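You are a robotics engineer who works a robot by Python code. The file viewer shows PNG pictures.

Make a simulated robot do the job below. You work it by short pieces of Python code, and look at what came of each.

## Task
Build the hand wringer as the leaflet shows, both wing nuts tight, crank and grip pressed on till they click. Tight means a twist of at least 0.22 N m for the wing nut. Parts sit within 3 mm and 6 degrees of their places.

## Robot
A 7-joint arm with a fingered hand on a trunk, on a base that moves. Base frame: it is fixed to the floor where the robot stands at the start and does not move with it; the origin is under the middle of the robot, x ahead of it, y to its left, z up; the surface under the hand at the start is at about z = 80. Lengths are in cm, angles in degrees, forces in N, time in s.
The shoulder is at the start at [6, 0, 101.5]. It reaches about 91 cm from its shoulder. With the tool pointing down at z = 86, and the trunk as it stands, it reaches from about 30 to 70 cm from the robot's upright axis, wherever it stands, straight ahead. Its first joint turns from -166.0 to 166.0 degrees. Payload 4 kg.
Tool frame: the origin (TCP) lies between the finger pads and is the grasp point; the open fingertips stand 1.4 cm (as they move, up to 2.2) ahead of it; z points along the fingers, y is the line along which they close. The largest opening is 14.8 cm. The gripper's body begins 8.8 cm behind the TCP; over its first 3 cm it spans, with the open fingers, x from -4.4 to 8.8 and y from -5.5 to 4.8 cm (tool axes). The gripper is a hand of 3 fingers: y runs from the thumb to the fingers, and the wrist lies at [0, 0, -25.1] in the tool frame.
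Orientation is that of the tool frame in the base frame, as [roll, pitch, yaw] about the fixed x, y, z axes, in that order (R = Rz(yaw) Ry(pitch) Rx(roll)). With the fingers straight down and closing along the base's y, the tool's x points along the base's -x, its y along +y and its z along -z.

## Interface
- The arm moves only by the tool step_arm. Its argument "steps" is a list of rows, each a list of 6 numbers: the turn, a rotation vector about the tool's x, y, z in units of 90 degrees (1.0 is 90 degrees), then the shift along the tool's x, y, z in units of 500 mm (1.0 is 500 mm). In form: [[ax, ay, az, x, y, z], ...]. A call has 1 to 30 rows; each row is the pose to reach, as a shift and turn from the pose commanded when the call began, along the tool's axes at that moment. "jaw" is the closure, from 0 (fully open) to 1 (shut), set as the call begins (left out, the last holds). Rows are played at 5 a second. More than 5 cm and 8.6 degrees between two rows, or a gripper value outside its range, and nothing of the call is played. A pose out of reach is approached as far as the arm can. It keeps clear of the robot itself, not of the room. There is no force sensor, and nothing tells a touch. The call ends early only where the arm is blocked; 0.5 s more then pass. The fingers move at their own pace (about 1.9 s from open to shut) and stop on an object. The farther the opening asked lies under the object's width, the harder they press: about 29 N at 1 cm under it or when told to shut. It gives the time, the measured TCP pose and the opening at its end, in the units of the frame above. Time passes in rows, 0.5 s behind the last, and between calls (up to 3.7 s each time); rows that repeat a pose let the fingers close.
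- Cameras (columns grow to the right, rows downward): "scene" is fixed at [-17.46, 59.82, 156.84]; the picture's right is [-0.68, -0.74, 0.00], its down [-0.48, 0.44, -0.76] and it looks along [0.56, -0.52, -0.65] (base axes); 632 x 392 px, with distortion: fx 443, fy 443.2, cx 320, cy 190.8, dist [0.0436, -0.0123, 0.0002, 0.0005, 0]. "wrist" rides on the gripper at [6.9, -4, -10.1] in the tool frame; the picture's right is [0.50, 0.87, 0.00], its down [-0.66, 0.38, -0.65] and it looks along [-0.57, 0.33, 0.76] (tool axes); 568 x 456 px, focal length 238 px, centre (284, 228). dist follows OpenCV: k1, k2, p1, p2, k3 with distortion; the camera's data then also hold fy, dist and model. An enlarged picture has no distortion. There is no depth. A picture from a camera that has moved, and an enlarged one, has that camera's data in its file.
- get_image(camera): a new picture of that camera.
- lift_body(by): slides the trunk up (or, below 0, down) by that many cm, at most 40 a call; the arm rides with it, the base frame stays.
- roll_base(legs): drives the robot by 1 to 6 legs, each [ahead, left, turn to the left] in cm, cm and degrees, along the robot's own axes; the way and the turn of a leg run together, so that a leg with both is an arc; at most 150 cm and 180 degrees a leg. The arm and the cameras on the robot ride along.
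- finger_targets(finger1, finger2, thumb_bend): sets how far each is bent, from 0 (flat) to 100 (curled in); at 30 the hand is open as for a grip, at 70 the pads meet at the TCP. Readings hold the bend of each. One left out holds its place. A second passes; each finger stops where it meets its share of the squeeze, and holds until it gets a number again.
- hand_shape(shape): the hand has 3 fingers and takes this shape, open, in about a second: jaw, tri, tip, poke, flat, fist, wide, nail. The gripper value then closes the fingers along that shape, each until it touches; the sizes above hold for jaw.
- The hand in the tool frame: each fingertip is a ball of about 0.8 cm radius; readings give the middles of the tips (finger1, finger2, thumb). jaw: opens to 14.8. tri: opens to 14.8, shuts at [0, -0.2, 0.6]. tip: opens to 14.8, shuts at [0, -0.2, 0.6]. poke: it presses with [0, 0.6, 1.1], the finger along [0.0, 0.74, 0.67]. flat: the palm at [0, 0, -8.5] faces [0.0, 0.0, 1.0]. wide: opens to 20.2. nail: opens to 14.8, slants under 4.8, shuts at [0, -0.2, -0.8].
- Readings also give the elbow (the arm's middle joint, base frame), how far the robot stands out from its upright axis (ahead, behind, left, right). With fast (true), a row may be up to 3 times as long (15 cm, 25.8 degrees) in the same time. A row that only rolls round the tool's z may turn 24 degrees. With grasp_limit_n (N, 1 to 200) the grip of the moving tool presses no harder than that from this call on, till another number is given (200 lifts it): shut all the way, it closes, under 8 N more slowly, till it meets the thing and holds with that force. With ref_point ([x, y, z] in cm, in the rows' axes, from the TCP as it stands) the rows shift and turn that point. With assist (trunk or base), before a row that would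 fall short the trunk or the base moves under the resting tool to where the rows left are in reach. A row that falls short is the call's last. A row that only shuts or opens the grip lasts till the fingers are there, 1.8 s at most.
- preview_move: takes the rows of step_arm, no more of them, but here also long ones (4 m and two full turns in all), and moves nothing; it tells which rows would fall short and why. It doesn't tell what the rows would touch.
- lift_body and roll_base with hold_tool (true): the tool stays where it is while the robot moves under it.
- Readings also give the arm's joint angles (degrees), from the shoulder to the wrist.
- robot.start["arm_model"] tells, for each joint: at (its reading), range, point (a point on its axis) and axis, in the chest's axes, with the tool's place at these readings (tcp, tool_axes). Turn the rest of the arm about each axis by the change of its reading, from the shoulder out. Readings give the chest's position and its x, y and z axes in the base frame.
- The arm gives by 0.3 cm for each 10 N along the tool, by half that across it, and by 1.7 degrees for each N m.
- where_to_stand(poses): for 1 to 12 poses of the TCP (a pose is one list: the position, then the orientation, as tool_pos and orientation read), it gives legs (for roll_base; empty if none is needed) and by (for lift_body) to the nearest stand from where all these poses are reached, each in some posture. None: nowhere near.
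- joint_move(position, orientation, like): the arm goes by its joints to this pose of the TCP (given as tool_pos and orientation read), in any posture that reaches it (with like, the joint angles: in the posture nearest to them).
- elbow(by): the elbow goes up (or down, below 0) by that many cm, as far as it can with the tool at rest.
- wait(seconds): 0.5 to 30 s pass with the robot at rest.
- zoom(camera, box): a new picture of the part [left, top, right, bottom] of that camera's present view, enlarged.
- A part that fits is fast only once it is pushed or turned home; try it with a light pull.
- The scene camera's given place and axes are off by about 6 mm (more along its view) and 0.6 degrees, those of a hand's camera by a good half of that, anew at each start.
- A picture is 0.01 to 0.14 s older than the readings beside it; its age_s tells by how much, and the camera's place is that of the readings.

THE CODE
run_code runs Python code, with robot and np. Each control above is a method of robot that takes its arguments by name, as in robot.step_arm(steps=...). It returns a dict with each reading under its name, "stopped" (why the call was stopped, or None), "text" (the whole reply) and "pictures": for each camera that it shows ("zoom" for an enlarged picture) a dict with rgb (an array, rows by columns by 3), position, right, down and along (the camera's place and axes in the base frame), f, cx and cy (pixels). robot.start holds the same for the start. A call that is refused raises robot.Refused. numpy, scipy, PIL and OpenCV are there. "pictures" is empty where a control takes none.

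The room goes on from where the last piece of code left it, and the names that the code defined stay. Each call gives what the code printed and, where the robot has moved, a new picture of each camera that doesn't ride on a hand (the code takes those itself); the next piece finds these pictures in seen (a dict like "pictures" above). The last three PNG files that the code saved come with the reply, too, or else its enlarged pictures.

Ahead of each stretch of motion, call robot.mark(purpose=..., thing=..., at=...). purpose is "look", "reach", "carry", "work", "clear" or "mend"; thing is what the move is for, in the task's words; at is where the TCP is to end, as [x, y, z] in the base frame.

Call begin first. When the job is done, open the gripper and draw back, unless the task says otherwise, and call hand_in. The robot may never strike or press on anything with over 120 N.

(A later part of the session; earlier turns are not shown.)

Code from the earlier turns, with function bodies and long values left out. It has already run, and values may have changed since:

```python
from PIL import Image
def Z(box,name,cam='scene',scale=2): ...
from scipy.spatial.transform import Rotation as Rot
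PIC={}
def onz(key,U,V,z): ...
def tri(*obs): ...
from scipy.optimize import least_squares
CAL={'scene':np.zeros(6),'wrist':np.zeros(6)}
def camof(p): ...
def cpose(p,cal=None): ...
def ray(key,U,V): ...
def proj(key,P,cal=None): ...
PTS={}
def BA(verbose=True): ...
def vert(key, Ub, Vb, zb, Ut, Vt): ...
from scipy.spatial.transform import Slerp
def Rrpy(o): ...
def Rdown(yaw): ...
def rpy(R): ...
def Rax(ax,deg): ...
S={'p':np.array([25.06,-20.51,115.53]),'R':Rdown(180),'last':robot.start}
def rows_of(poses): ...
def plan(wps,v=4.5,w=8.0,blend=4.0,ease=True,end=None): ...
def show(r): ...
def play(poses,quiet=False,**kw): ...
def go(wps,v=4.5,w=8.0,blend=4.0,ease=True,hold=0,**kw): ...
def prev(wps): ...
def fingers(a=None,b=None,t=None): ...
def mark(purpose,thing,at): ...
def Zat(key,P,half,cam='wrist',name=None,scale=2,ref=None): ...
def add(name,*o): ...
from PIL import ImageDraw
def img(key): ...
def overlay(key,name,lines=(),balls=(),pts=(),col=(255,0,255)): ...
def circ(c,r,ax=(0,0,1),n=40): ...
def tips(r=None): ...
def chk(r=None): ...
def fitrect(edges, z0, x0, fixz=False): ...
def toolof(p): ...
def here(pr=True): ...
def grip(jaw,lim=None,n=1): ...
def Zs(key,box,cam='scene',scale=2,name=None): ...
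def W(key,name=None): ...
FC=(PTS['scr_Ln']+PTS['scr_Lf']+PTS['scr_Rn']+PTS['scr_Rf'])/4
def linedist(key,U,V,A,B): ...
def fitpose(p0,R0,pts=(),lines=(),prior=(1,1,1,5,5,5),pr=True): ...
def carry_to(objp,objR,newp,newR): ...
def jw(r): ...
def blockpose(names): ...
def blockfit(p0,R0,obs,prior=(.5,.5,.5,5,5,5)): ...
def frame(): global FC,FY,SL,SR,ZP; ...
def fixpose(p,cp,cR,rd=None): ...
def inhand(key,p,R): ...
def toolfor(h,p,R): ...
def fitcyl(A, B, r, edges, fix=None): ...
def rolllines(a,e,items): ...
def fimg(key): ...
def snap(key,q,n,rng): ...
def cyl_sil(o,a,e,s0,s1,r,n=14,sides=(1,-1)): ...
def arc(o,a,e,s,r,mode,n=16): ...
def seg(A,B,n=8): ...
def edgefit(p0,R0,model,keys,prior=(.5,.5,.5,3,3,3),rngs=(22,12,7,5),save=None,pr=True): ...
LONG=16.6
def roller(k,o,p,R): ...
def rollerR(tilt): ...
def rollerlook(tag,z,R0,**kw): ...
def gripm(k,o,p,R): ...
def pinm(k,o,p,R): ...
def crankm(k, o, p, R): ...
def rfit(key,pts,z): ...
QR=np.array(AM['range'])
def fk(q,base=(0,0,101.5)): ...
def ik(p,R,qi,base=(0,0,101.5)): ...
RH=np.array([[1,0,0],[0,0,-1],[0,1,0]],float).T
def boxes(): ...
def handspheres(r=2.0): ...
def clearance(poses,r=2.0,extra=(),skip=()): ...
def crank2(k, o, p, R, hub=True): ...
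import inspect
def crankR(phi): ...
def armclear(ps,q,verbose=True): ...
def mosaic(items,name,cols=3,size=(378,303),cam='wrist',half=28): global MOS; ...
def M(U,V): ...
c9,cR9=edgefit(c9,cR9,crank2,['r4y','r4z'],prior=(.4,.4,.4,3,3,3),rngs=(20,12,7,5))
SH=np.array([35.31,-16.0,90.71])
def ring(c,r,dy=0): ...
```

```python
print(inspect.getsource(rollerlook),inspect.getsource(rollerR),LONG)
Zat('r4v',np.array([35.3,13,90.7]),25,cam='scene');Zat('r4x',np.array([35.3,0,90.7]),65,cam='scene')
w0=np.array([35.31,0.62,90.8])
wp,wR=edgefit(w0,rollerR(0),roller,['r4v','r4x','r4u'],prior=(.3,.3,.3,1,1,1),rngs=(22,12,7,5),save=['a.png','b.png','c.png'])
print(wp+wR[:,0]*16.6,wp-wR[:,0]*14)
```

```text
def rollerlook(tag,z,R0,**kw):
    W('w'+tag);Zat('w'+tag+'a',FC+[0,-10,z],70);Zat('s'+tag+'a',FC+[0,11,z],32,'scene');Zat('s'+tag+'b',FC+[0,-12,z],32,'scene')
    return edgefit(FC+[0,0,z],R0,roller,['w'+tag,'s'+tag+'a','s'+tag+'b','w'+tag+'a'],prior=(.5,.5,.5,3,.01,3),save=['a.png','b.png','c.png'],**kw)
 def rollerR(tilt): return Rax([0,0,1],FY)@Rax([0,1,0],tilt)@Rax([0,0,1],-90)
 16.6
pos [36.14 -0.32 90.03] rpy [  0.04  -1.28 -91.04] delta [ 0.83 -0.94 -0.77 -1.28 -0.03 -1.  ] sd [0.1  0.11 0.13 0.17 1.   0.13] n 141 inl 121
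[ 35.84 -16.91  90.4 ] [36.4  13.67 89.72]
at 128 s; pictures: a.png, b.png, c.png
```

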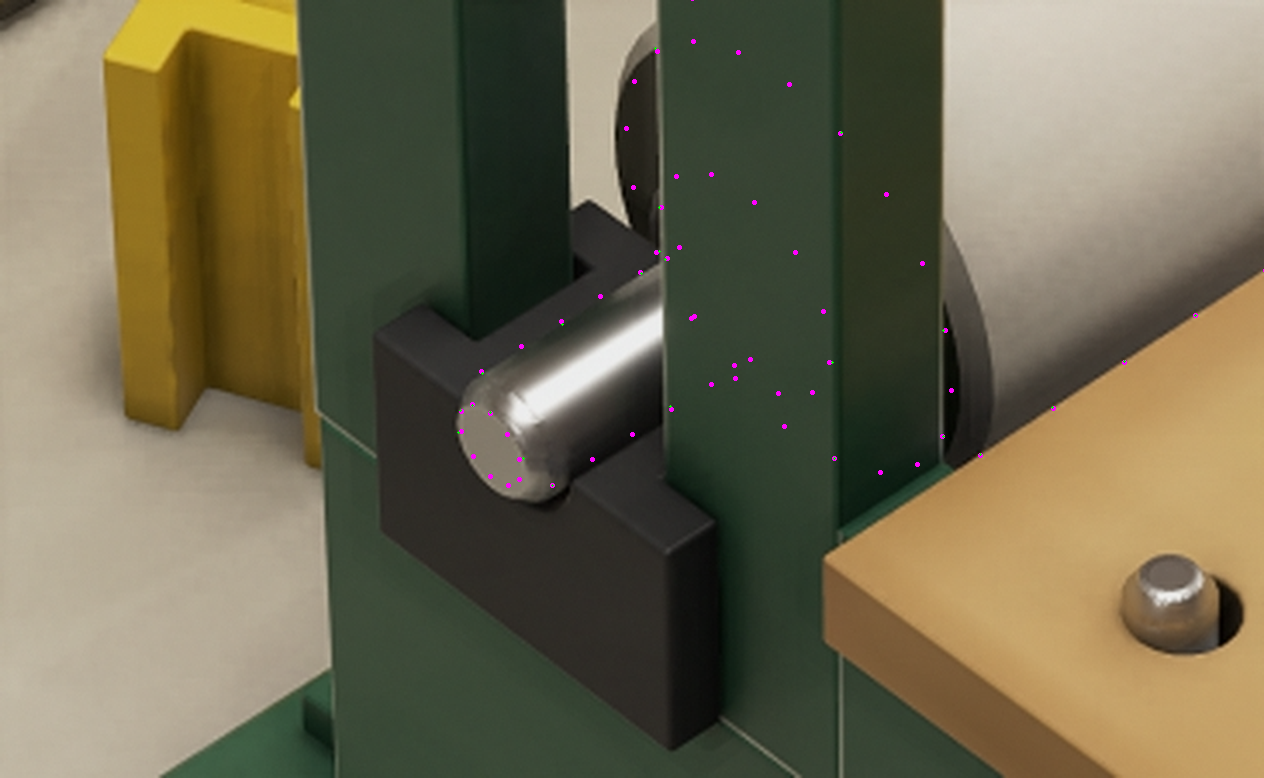

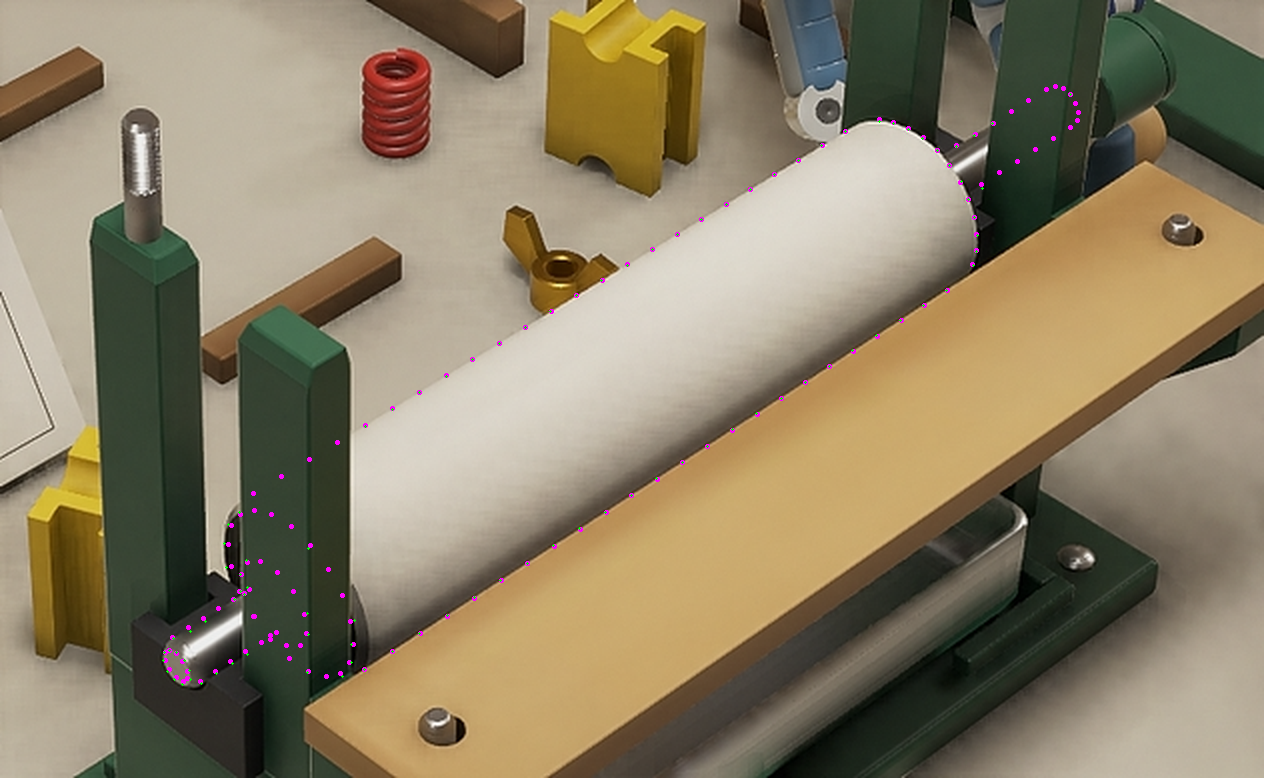

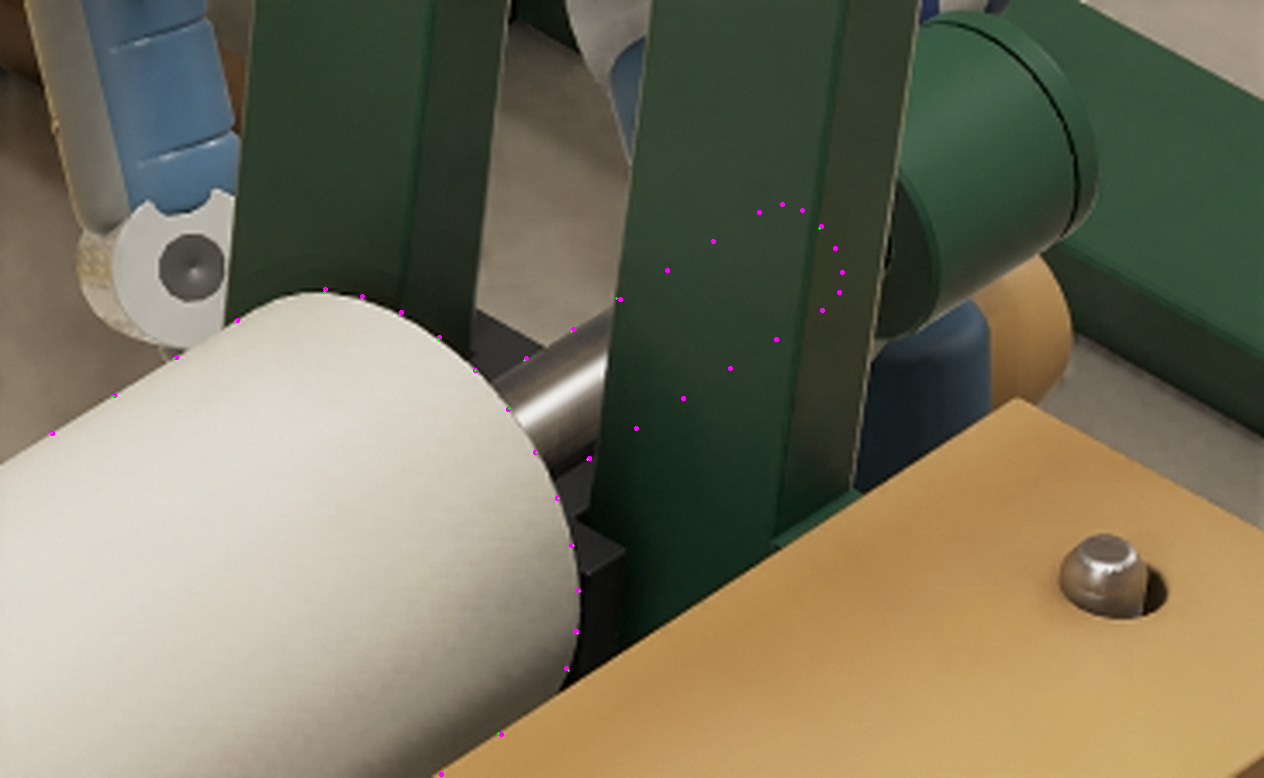

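```python
def onx(key,U,V,x,ax=0):
    o,d=ray(key,U,V);return o+d*(x-o[ax])/d[ax]
print('left end',onx('r4v',492,450,35.32))
for uv in ((376,337),(668,555),(715,521),(425,303),(672,750)): print(uv,onx('r4v',*uv,FC[1]+12.5+1.26,1),onz('r4v',*uv,90.72))
# right end: tangent conditions from the scene (upper edge) and the hand camera (lower edge of the end face and of the chamfer)
def res(x):
    c=np.array([x[0],x[1],x[2]]);r=[]
    for uv in ((498,385),(555,347),(610,311)):
        o,d=ray('r4u',*uv);n=np.cross(d,[0,1,0]);n/=np.linalg.norm(n);r.append((abs((c-o)@n)-0.59)/0.03)
    for uv,rad,dy in (((580,2),0.40,0),((680,48),0.40,0),((760,80),0.40,0),((805,91),0.40,0),((924,20),0.59,0.19)):
        q=proj('r4t',ring(c,rad,dy)[:,:]) ; t=np.linspace(0,2*np.pi,600);q=proj('r4t',c+np.stack([rad*np.cos(t),dy+0*t,rad*np.sin(t)],1));r.append(np.linalg.norm(q-uv,axis=1).min()/8)
    r.append((x[0]-35.32)/0.1);return r
s=least_squares(res,[35.33,-16.05,90.88]);print(s.x,s.fun)
SH=s.x.copy()
overlay('r4t','a.png',lines=[ring(SH,0.59,0.19),ring(SH,0.40)])
```

```text
left end [35.32 14.58 90.99]
(376, 337) [37.04 14.38 91.01] [37.28 14.18 90.72]
(668, 555) [33.32 14.38 91.03] [33.56 14.17 90.72]
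(715, 521) [32.72 14.38 91.84] [33.59 13.6  90.72]
(425, 303) [36.36 14.38 91.86] [37.31 13.58 90.72]
(672, 750) [33.31 14.38 88.73] [31.82 15.71 90.72]
[ 35.35 -16.1   90.9 ] [-0.52  0.1   0.51  0.04  0.26  0.16  0.34  0.23  0.31]
at 128 s; pictures: a.png
```

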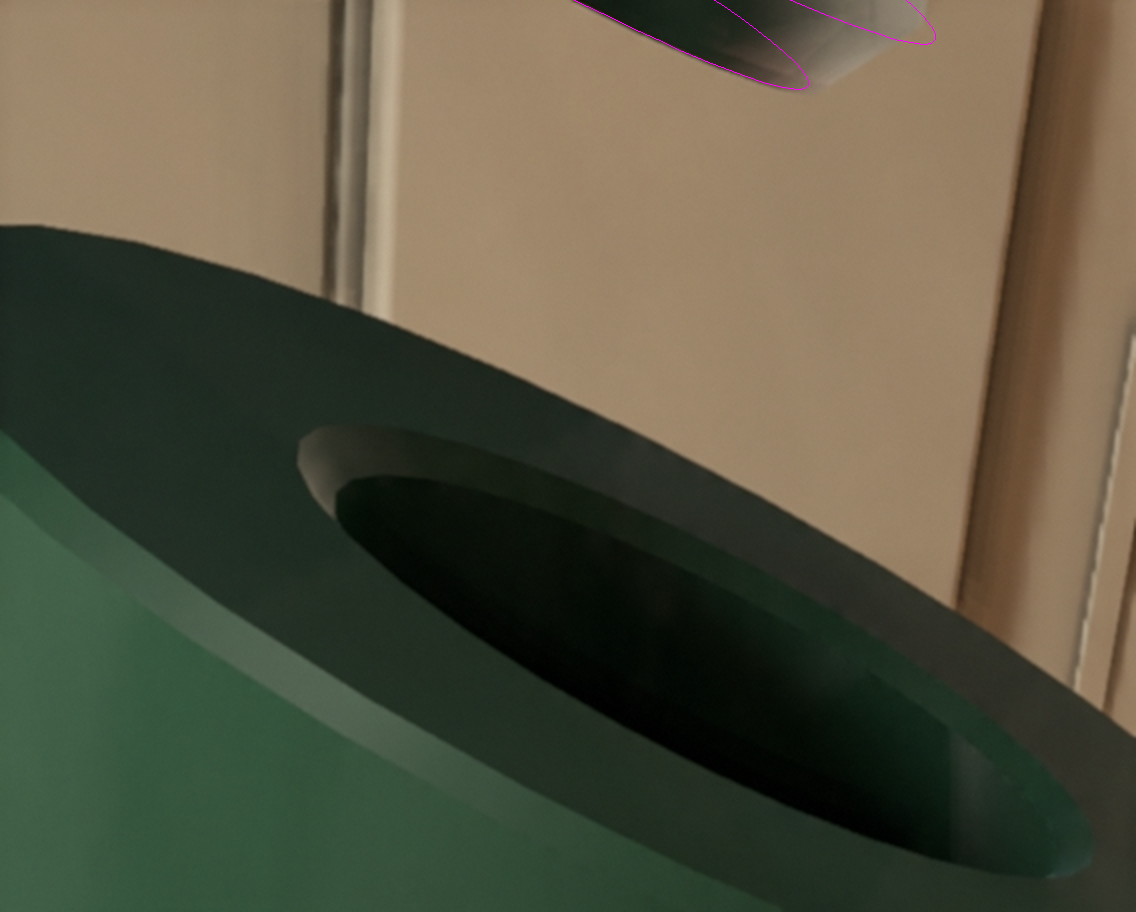

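```python
p,R=carry_to(c9,cR9,SH+[0,-0.35,0],crankR(63))
print(p,rpy(R));clearance([(p,R)],r=[1.7,1.7,2.2])
mark('carry','crank',p)
go([(p,R)],v=0.8,w=3)
def cranklook(tag,p0,R0,rngs=(30,20,12,7,5)):
    W('r'+tag+'w');Zs('r'+tag+'y',[0,0,340,273],cam='wrist');Zs('r'+tag+'z',[0,0,180,144.5],cam='wrist');Zat('r'+tag+'s',SH+[0,0,-1],25,cam='scene')
    return edgefit(p0,R0,crank2,['r'+tag+'y','r'+tag+'z'],prior=(.4,.4,.4,3,3,3),rngs=rngs,save=['a.png'])
c10,cR10=cranklook('5',SH+[0,-0.35,0],crankR(63))
overlay('r5z','b.png',lines=[ring(SH,0.59,0.19),ring(SH,0.40),ring(SH,0.59,0.6)]);print(cR10)
overlay('r5s','c.png',lines=[np.array([c10+cR10@[r*np.cos(t),r*np.sin(t),z] for t in np.linspace(0,2*np.pi,60)]) for r,z in ((1.3,0.08),(1.3,2.1))])
```

```text
[ 39.49 -19.41  83.92] [-141.2    -7.23   92.03]
{'cheekR': (2.2, 0), 'table': (1.9, 0), 'yellowR': (3.6, 0)} 1
t 128.9 pos [ 39.65 -19.46  83.98] ori [-141.0, -6.9, 91.9] | err [ 0.16 -0.05  0.06] [-0.34  0.18 -0.11] | open 2.11 bend [66.0, 65.0, 63.0] | q [41.2, 50.2, 27.7, 84.4, -26.1, 91.6, -9.9] trunk [-45.0, 14.0] stopped None
pos [ 35.4  -16.34  90.92] rpy [90.12 63.16 -0.17] delta [ 0.05  0.11  0.02  0.06  0.16 -0.28] sd [0.02 0.01 0.01 0.14 0.19 0.23] n 110 inl 87
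[[ 0.45  0.89 -0.  ]
 [-0.   -0.   -1.  ]
 [-0.89  0.45 -0.  ]]
at 129 s; pictures: scene, a.png, b.png, c.png
```

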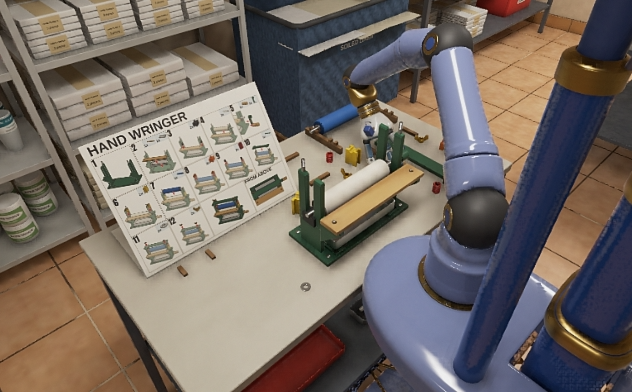

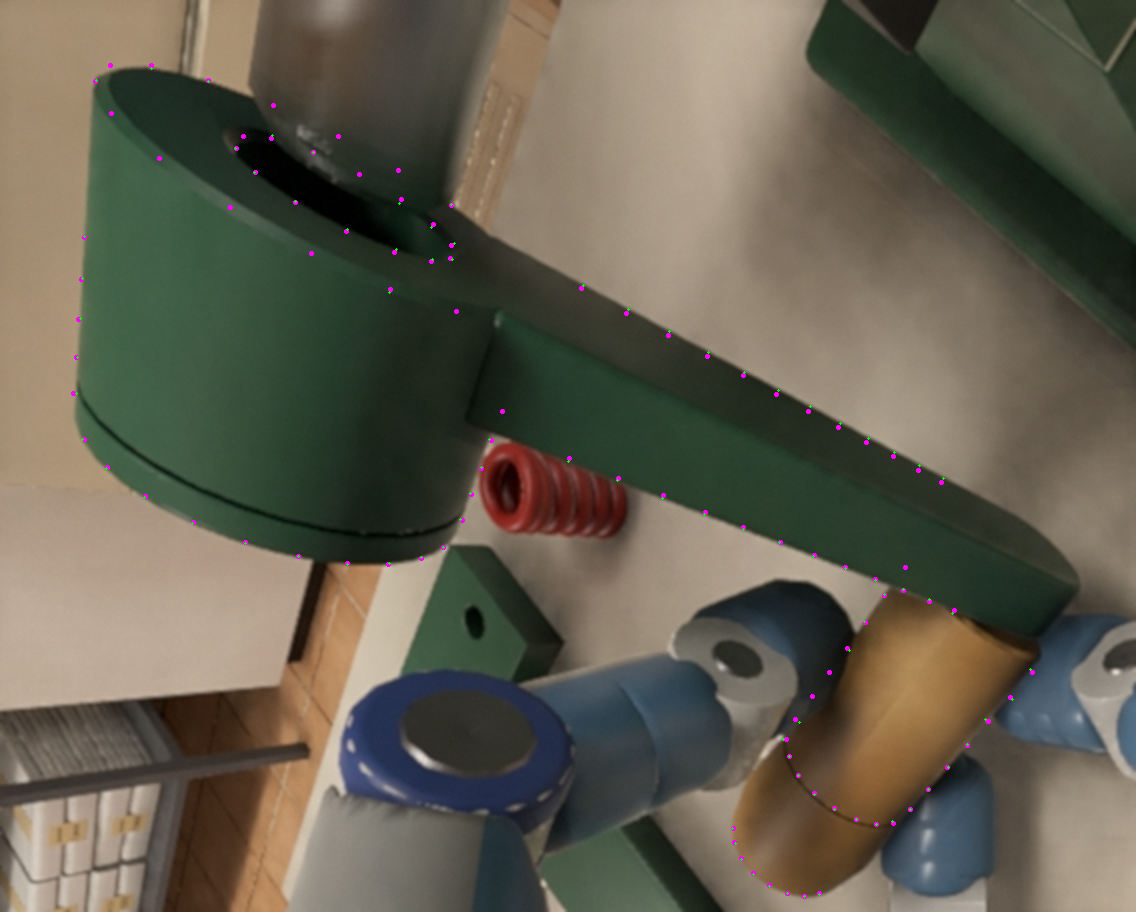

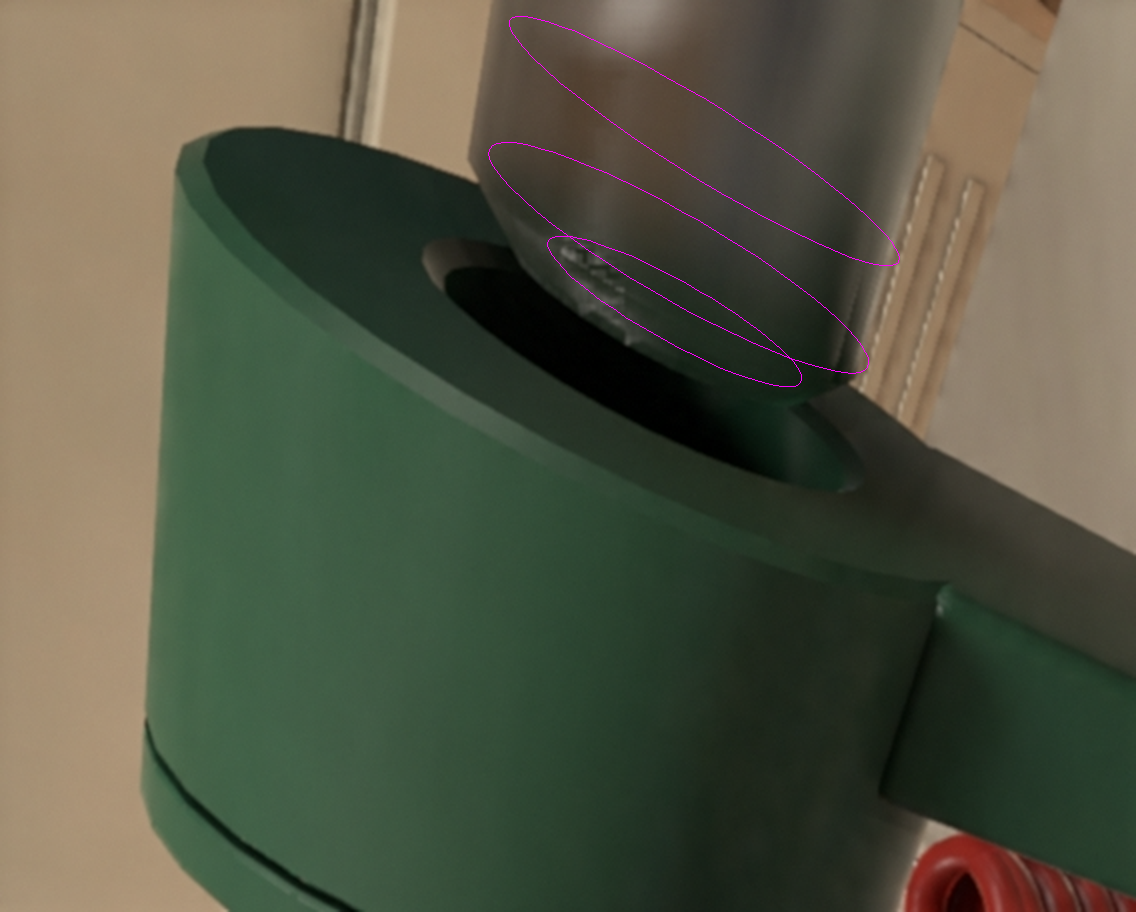

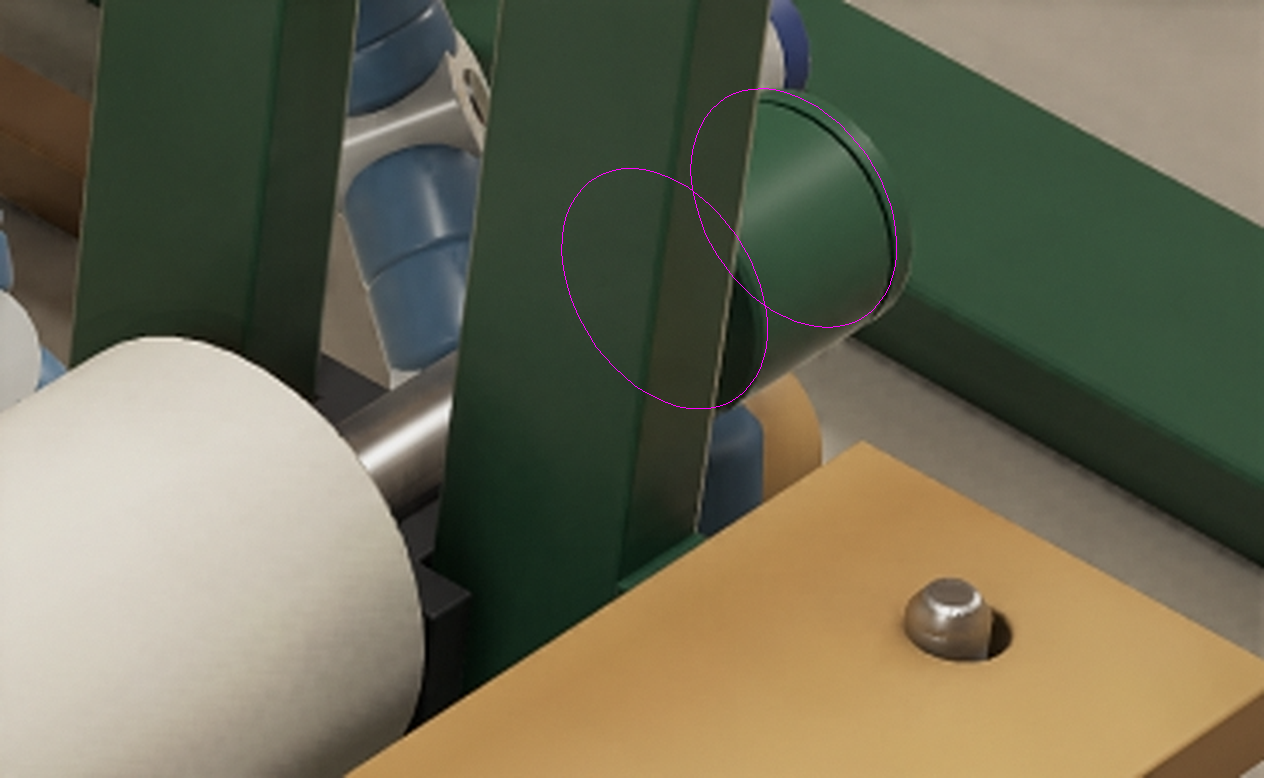

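```python
p=S['p']+[-0.02,1.9,0.01]
mark('work','crank',p)
go([(p,S['R'])],v=0.45)
c11,cR11=cranklook('6',c10+[-0.02,1.9,0],cR10);print(cR11,inhand('r6w',c11,cR11),inhand('r5w',c10,cR10))
img('r6w').save('b.png');img('r6s').save('c.png')
```

```text
t 130.4 pos [ 39.65 -17.48  83.81] ori [-141.4, -7.3, 92.1] | err [ 0.18  0.03 -0.12] [ 0.08 -0.2   0.04] | open 2.1 bend [66.0, 65.0, 63.0] | q [40.2, 49.3, 28.3, 86.7, -24.8, 90.2, -8.3] trunk [-45.0, 14.0] stopped None
pos [ 35.53 -14.57  90.98] rpy [93.8  64.    2.78] delta [ 0.15 -0.13  0.06  1.62  0.87 -0.34] sd [0.02 0.01 0.01 0.12 0.2  0.25] n 102 inl 86
[[ 0.44  0.9  -0.01]
 [ 0.02 -0.02 -1.  ]
 [-0.9   0.44 -0.03]] (array([ 3.96, -7.22, -2.78]), array([[-0.11,  0.  , -0.99],
       [ 0.9 ,  0.43, -0.1 ],
       [ 0.42, -0.9 , -0.05]])) (array([ 4.08, -7.26, -2.54]), array([[-0.12,  0.02, -0.99],
       [ 0.91,  0.41, -0.11],
       [ 0.4 , -0.91, -0.07]]))
at 130 s; pictures: scene, a.png, b.png, c.png
```

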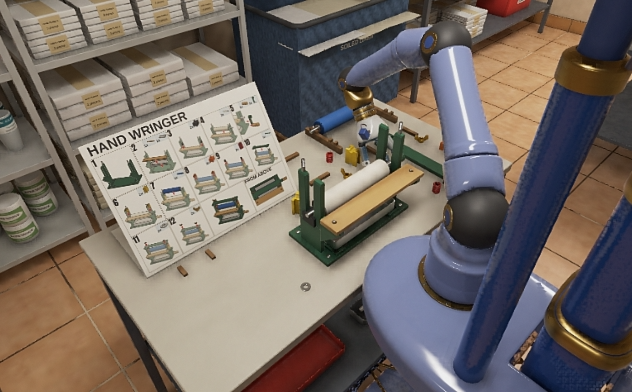

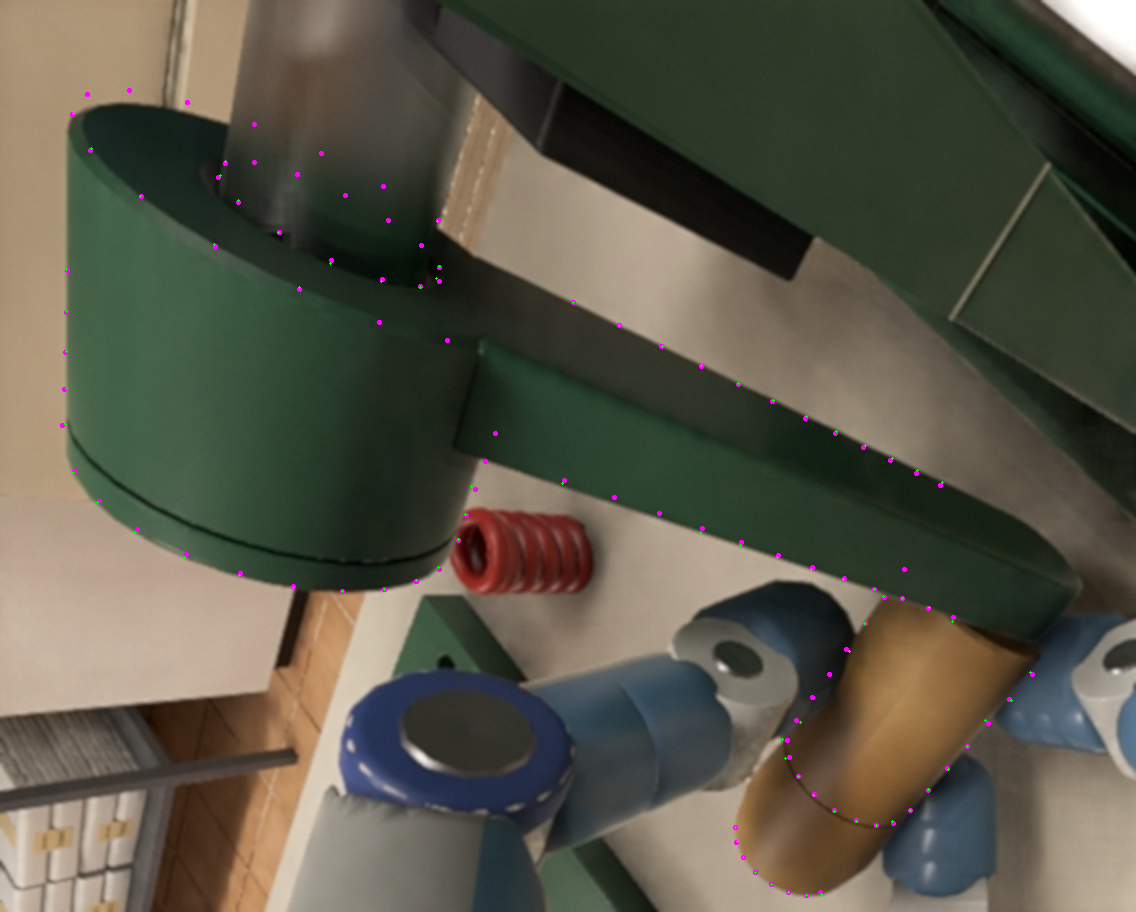

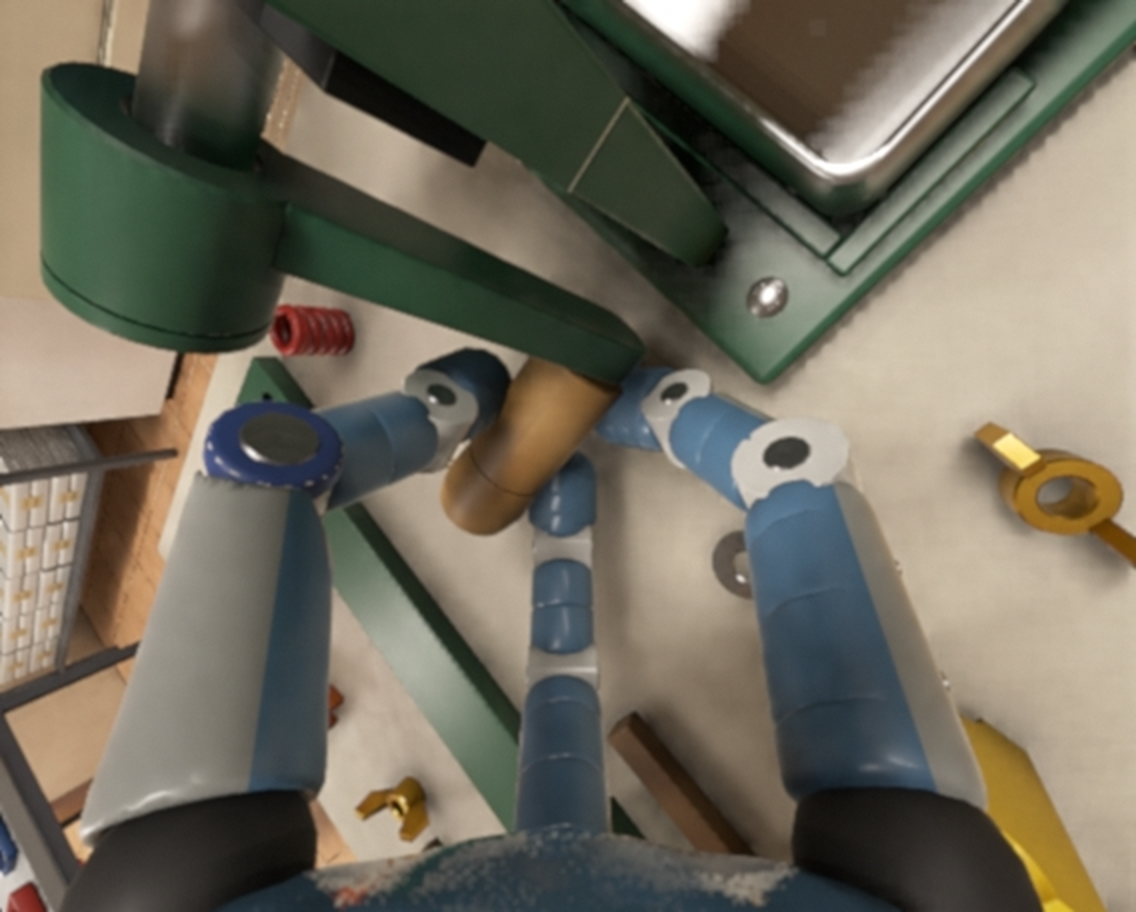

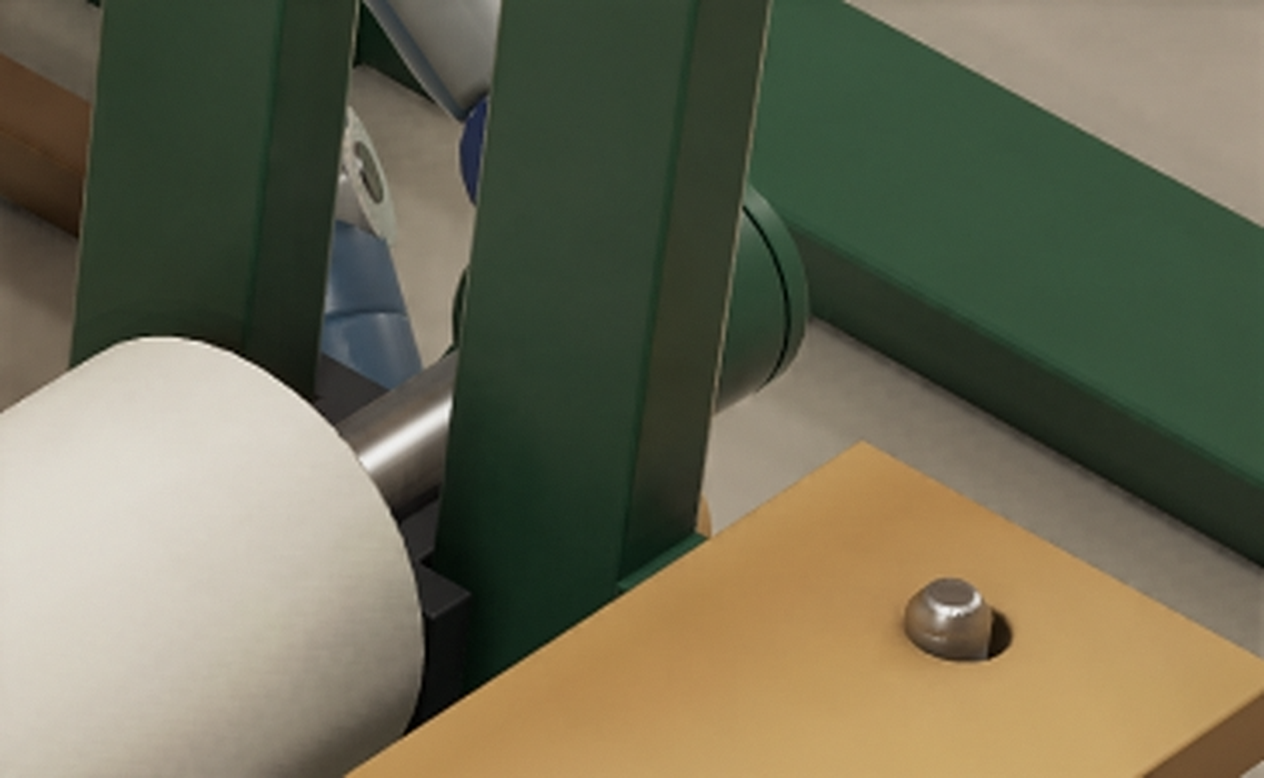

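```python
print(rpy(RH),QR.T)
_boxes0=boxes
EXTRA={'crankhub':([34,-17.1,89.5],[36.7,-14,92.3]),'crankgrip':([33.5,-21.6,81.8],[36.8,-14,84.4]),'bar':([24,-35.6,80],[53.6,-28,81.3]),'nut2':([42.5,-42,80],[47,-38,82.3]),'nut1':([46,-13,80],[50,-9,82.3])}
GONE=set()
def boxes():
    B=_boxes0();B.update(EXTRA);return {k:v for k,v in B.items() if k not in GONE}
sl=Slerp([0,1],Rot.from_matrix([S['R'],RH]));f=lambda t:sl([t]).as_matrix()[0]
print(np.degrees(Rot.from_matrix(S['R'].T@RH).magnitude()))
HP=np.array([35.35,-19.6,90.9])
wps=[(S['p']+[2.2,-1.6,2.8],S['R'],2.0),(np.array([40.5,-23,90.5]),f(0.4)),(np.array([35.8,-22,91]),f(0.92)),(HP,RH,2.0)]
ps=plan(wps,3.5,8.0,2.5)
clearance(ps,r=3.1);prev(ps+[(HP+[0,5,0],RH)])
def qnow(): return np.array(S['last']['joint_angles'] if 'joint_angles' in S['last'] else S['last']['joint angles'],float)
armclear(ps+[(HP+[0,5,0],RH)],qnow());
```

```text
[-90.   0.   0.] [[-164.  -84. -147.    2. -164. -115. -172.]
 [ 164.  118.  147.  147.  164.  115.  172.]]
99.72180787443769
{'cheekR': (2.5, 0), 'shaft': (2.7, 0), 'table': (2.0, 0), 'oranges': (3.6, 14), 'crankhub': (1.2, 0), 'crankgrip': (1.0, 0), 'nut1': (3.8, 0)} 16
would fall short: row 6, 7, 8, 9, 10, 11, 12, 13, 14, 15, 16, 17 (row 6: joint 6 at its end (1 is at the shoulder); short by 0.4 cm and 3.0 degrees; another posture of the arm reaches the last pose; with assist the robot looks for a place from which the rows are in reach)
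fingertips at the last pose, as now bent (base frame): [[36.6, -14.0, 89.8], [33.9, -13.9, 90.0], [35.4, -14.0, 93.2]]
[ 40.  49.  28.  85. -25.  92.  -9.] 0.0 8.5 [ 28. -16. 121.] [ 56. -20. 104.]
[ 40.  52.  28.  75. -23. 101. -10.] 0.0 9.1 [ 29. -17. 120.] [ 58. -23. 106.]
[ 42.  59.  26.  63. -16. 113.  -7.] 0.0 7.0 [ 30. -19. 116.] [ 58. -30. 105.]
[ 40.  58.  10.  63.   0. 115.  -8.] 2.35 7.1 [ 30. -19. 116.] [ 55. -35. 103.]
[ 56.  61.  28.  67.   0. 115.  11.] 3.99 10.4 [ 25. -25. 115.] [ 51. -39. 101.]
[ 71.  70.  47.  69.   0. 115.  33.] 3.53 13.2 [ 19. -30. 111.] [ 46. -42.  98.]
[ 81.  80.  61.  69.   0. 115.  53.] 1.28 13.6 [ 14. -33. 106.] [ 42. -46.  94.]
[ 89.  80.  58.  79.   8. 107.  59.] 0.0 15.5 [ 10. -33. 106.] [ 37. -45.  91.]
[92. 77. 58. 94. 10. 95. 58.] 0.0 16.2 [  8. -33. 107.] [ 35. -40.  91.]
[92. 77. 58. 94. 10. 95. 58.] 0.0 16.2 [  8. -33. 107.] [ 35. -40.  91.]
at 130 s; pictures: scene
```

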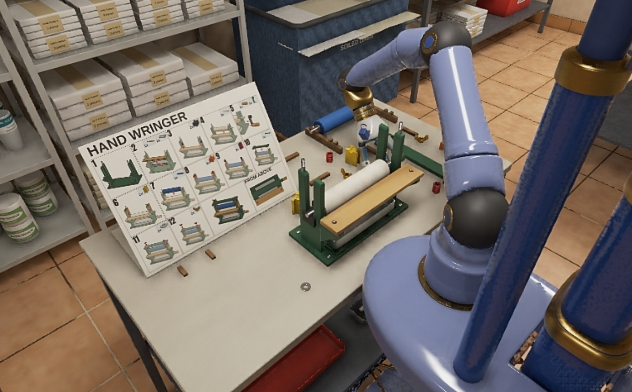

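```python
def aim(R,z):
    z=np.array(z,float);z/=np.linalg.norm(z);a=np.cross(R[:,2],z);s=np.linalg.norm(a)
    return (Rot.from_rotvec(a/s*np.arctan2(s,R[:,2]@z)).as_matrix() if s>1e-9 else np.eye(3))@R
for zz in ([-0.1,0.6,-0.8],[0.0,0.65,-0.75]):
    wps=[(S['p']+[2.0,-1.6,2.6],S['R'],2.0),(np.array([39,-21.3,90.3]),aim(f(0.45),zz)),(np.array([35.6,-20.5,91]),aim(f(0.92),[0.03,1,-0.15])),(HP+[0,1,0],RH,2.0)]
    ps=plan(wps,3.5,8.0,2.5)
    clearance(ps,r=3.1);prev(ps+[(HP+[0,5,0],RH)])
    o=armclear(ps+[(HP+[0,5,0],RH)],qnow(),False);print([int(a[0][5]) for a in o])
```

```text
{'cheekR': (2.5, 0), 'shaft': (2.1, 18), 'table': (2.0, 0), 'oranges': (3.6, 18), 'crankhub': (0.8, 18), 'crankgrip': (1.0, 0), 'nut1': (3.8, 0)} 19
every row is in reach
fingertips at the last pose, as now bent (base frame): [[36.6, -14.0, 89.8], [33.9, -13.9, 90.0], [35.4, -14.0, 93.2]]
[92, 95, 96, 95, 93, 91, 89, 86, 83, 85, 90, 94, 98, 101, 104, 106, 108, 110, 112, 106]
{'cheekR': (2.5, 0), 'shaft': (2.1, 18), 'table': (2.1, 0), 'oranges': (3.6, 18), 'crankhub': (0.8, 18), 'crankgrip': (1.0, 0), 'nut1': (3.8, 0)} 19
every row is in reach
fingertips at the last pose, as now bent (base frame): [[36.6, -14.0, 89.8], [33.9, -13.9, 90.0], [35.4, -14.0, 93.2]]
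[92, 95, 96, 95, 93, 91, 89, 86, 83, 80, 85, 91, 95, 99, 102, 105, 107, 110, 111, 105]
at 130 s; pictures: scene
```

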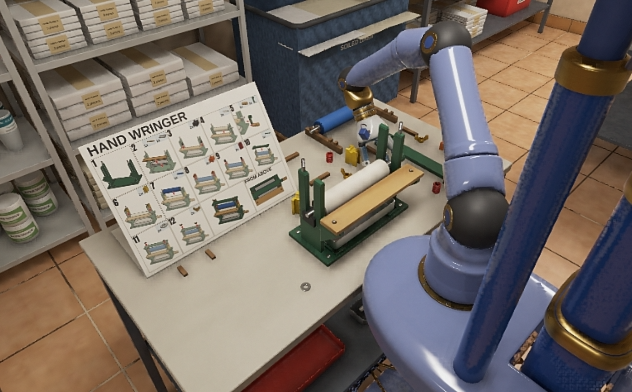

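```python
mark('clear','crank',S['p'])
fingers(57.5,57.5,57.5)
W('r7w','a.png');Zat('r7s',SH+[0,0,-1],35,cam='scene',name='b.png')
```

```text
t 131.5 pos [ 39.65 -17.48  83.81] ori [-141.4, -7.4, 92.0] | err [ 0.18  0.03 -0.12] [ 0.18 -0.2  -0.06] | open 4.09 bend [57.0, 57.0, 57.0] | q [40.2, 49.3, 28.3, 86.7, -24.8, 90.2, -8.2] trunk [-45.0, 14.0] stopped None
tips [[2.73, 1.75, 0.54], [-2.67, 1.64, 0.57], [0.04, -3.25, 0.65]]
at 132 s; pictures: scene, a.png, b.png
```

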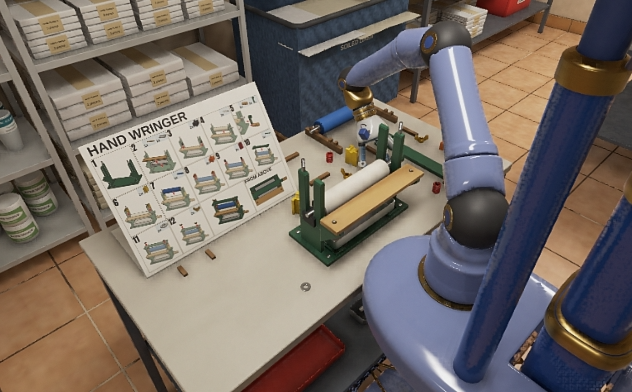

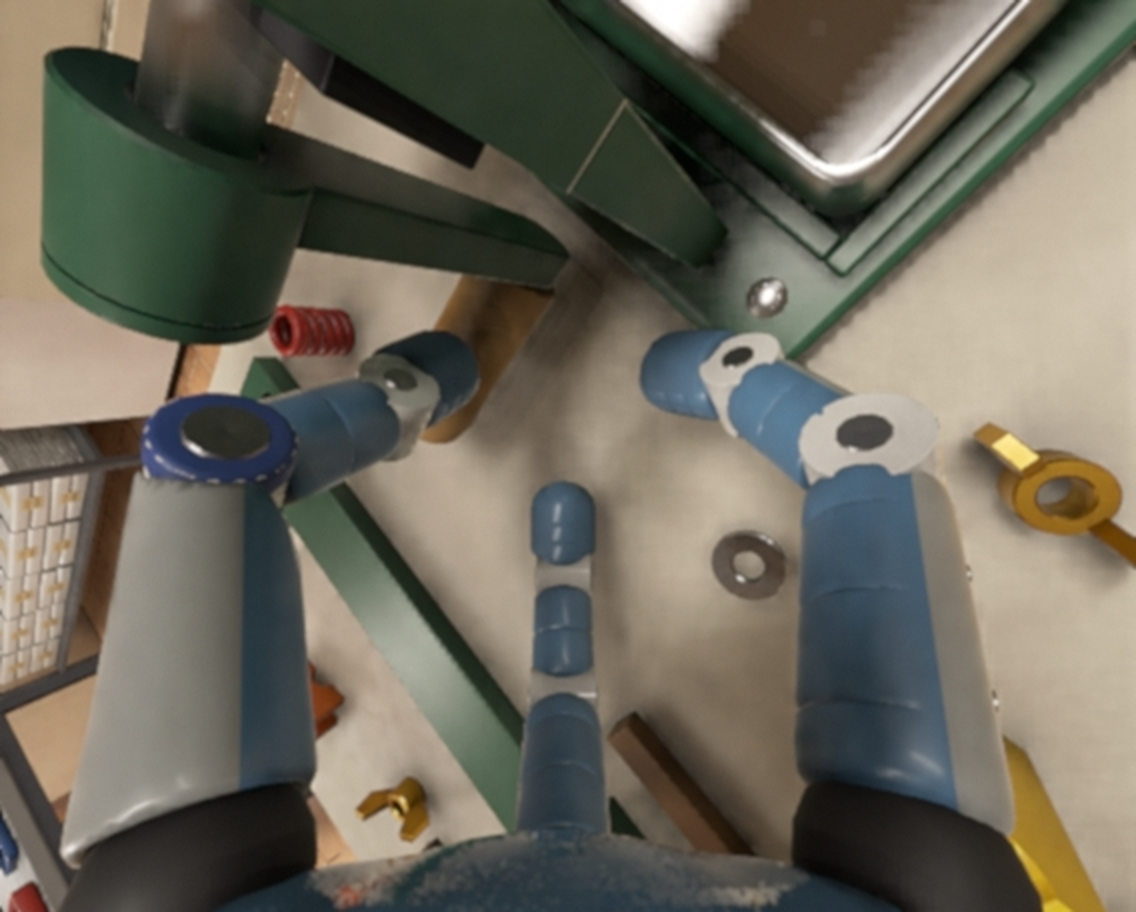

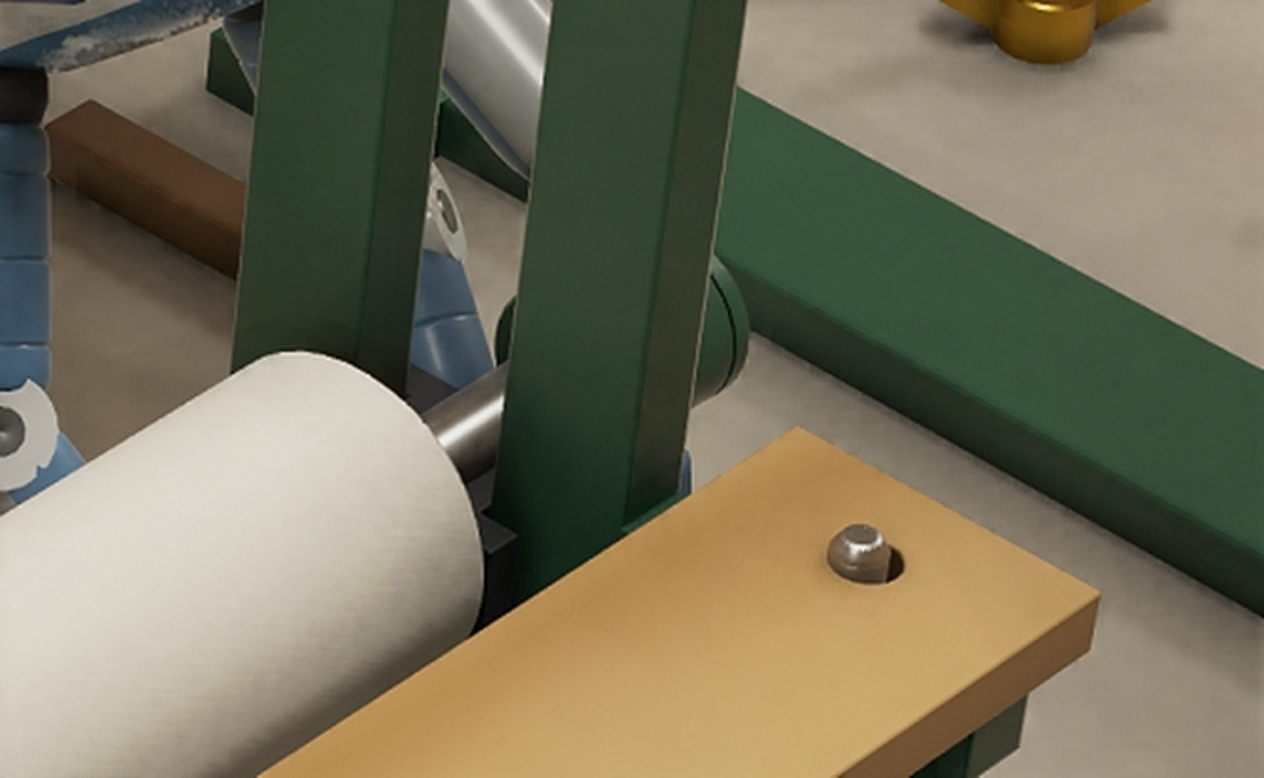

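```python
HP=np.array([35.35,-18.7,90.9])
wps=[(S['p']+[2.2,-1.6,2.4],S['R'],2.0),(np.array([39,-21.3,90.3]),aim(f(0.45),[-0.17,0.58,-0.8])),(np.array([35.6,-20.3,91]),aim(f(0.92),[0.03,1,-0.17])),(HP,RH,2.0)]
ps=plan(wps,3.5,8.0,2.5);clearance(ps,r=3.2);r=prev(ps)
assert 'every row' in r['text']
mark('reach','crank',HP)
play(ps)
W('r8w','a.png');Zat('r8z',SH+[0,0,-2],110,name='c.png');Zat('r8s',SH+[0,-2,-1],40,cam='scene',name='b.png')
```

```text
{'cheekR': (2.5, 0), 'shaft': (2.3, 17), 'table': (2.0, 0), 'oranges': (3.6, 17), 'crankhub': (0.9, 17), 'crankgrip': (1.0, 0), 'nut1': (3.7, 0)} 18
every row is in reach
fingertips at the last pose, as now bent (base frame): [[38.1, -18.1, 89.3], [32.7, -18.1, 89.3], [35.4, -18.1, 94.1]]
t 135.7 pos [ 35.32 -18.78  90.82] ori [-90.1, 0.2, 0.2] | err [-0.03 -0.08 -0.08] [-0.1  0.2  0.2] | open 4.08 bend [57.0, 57.0, 57.0] | q [68.6, 62.0, 18.8, 84.1, 31.5, 112.3, 32.2] trunk [-45.0, 14.0] stopped None
at 136 s; pictures: scene, a.png, c.png, b.png
```

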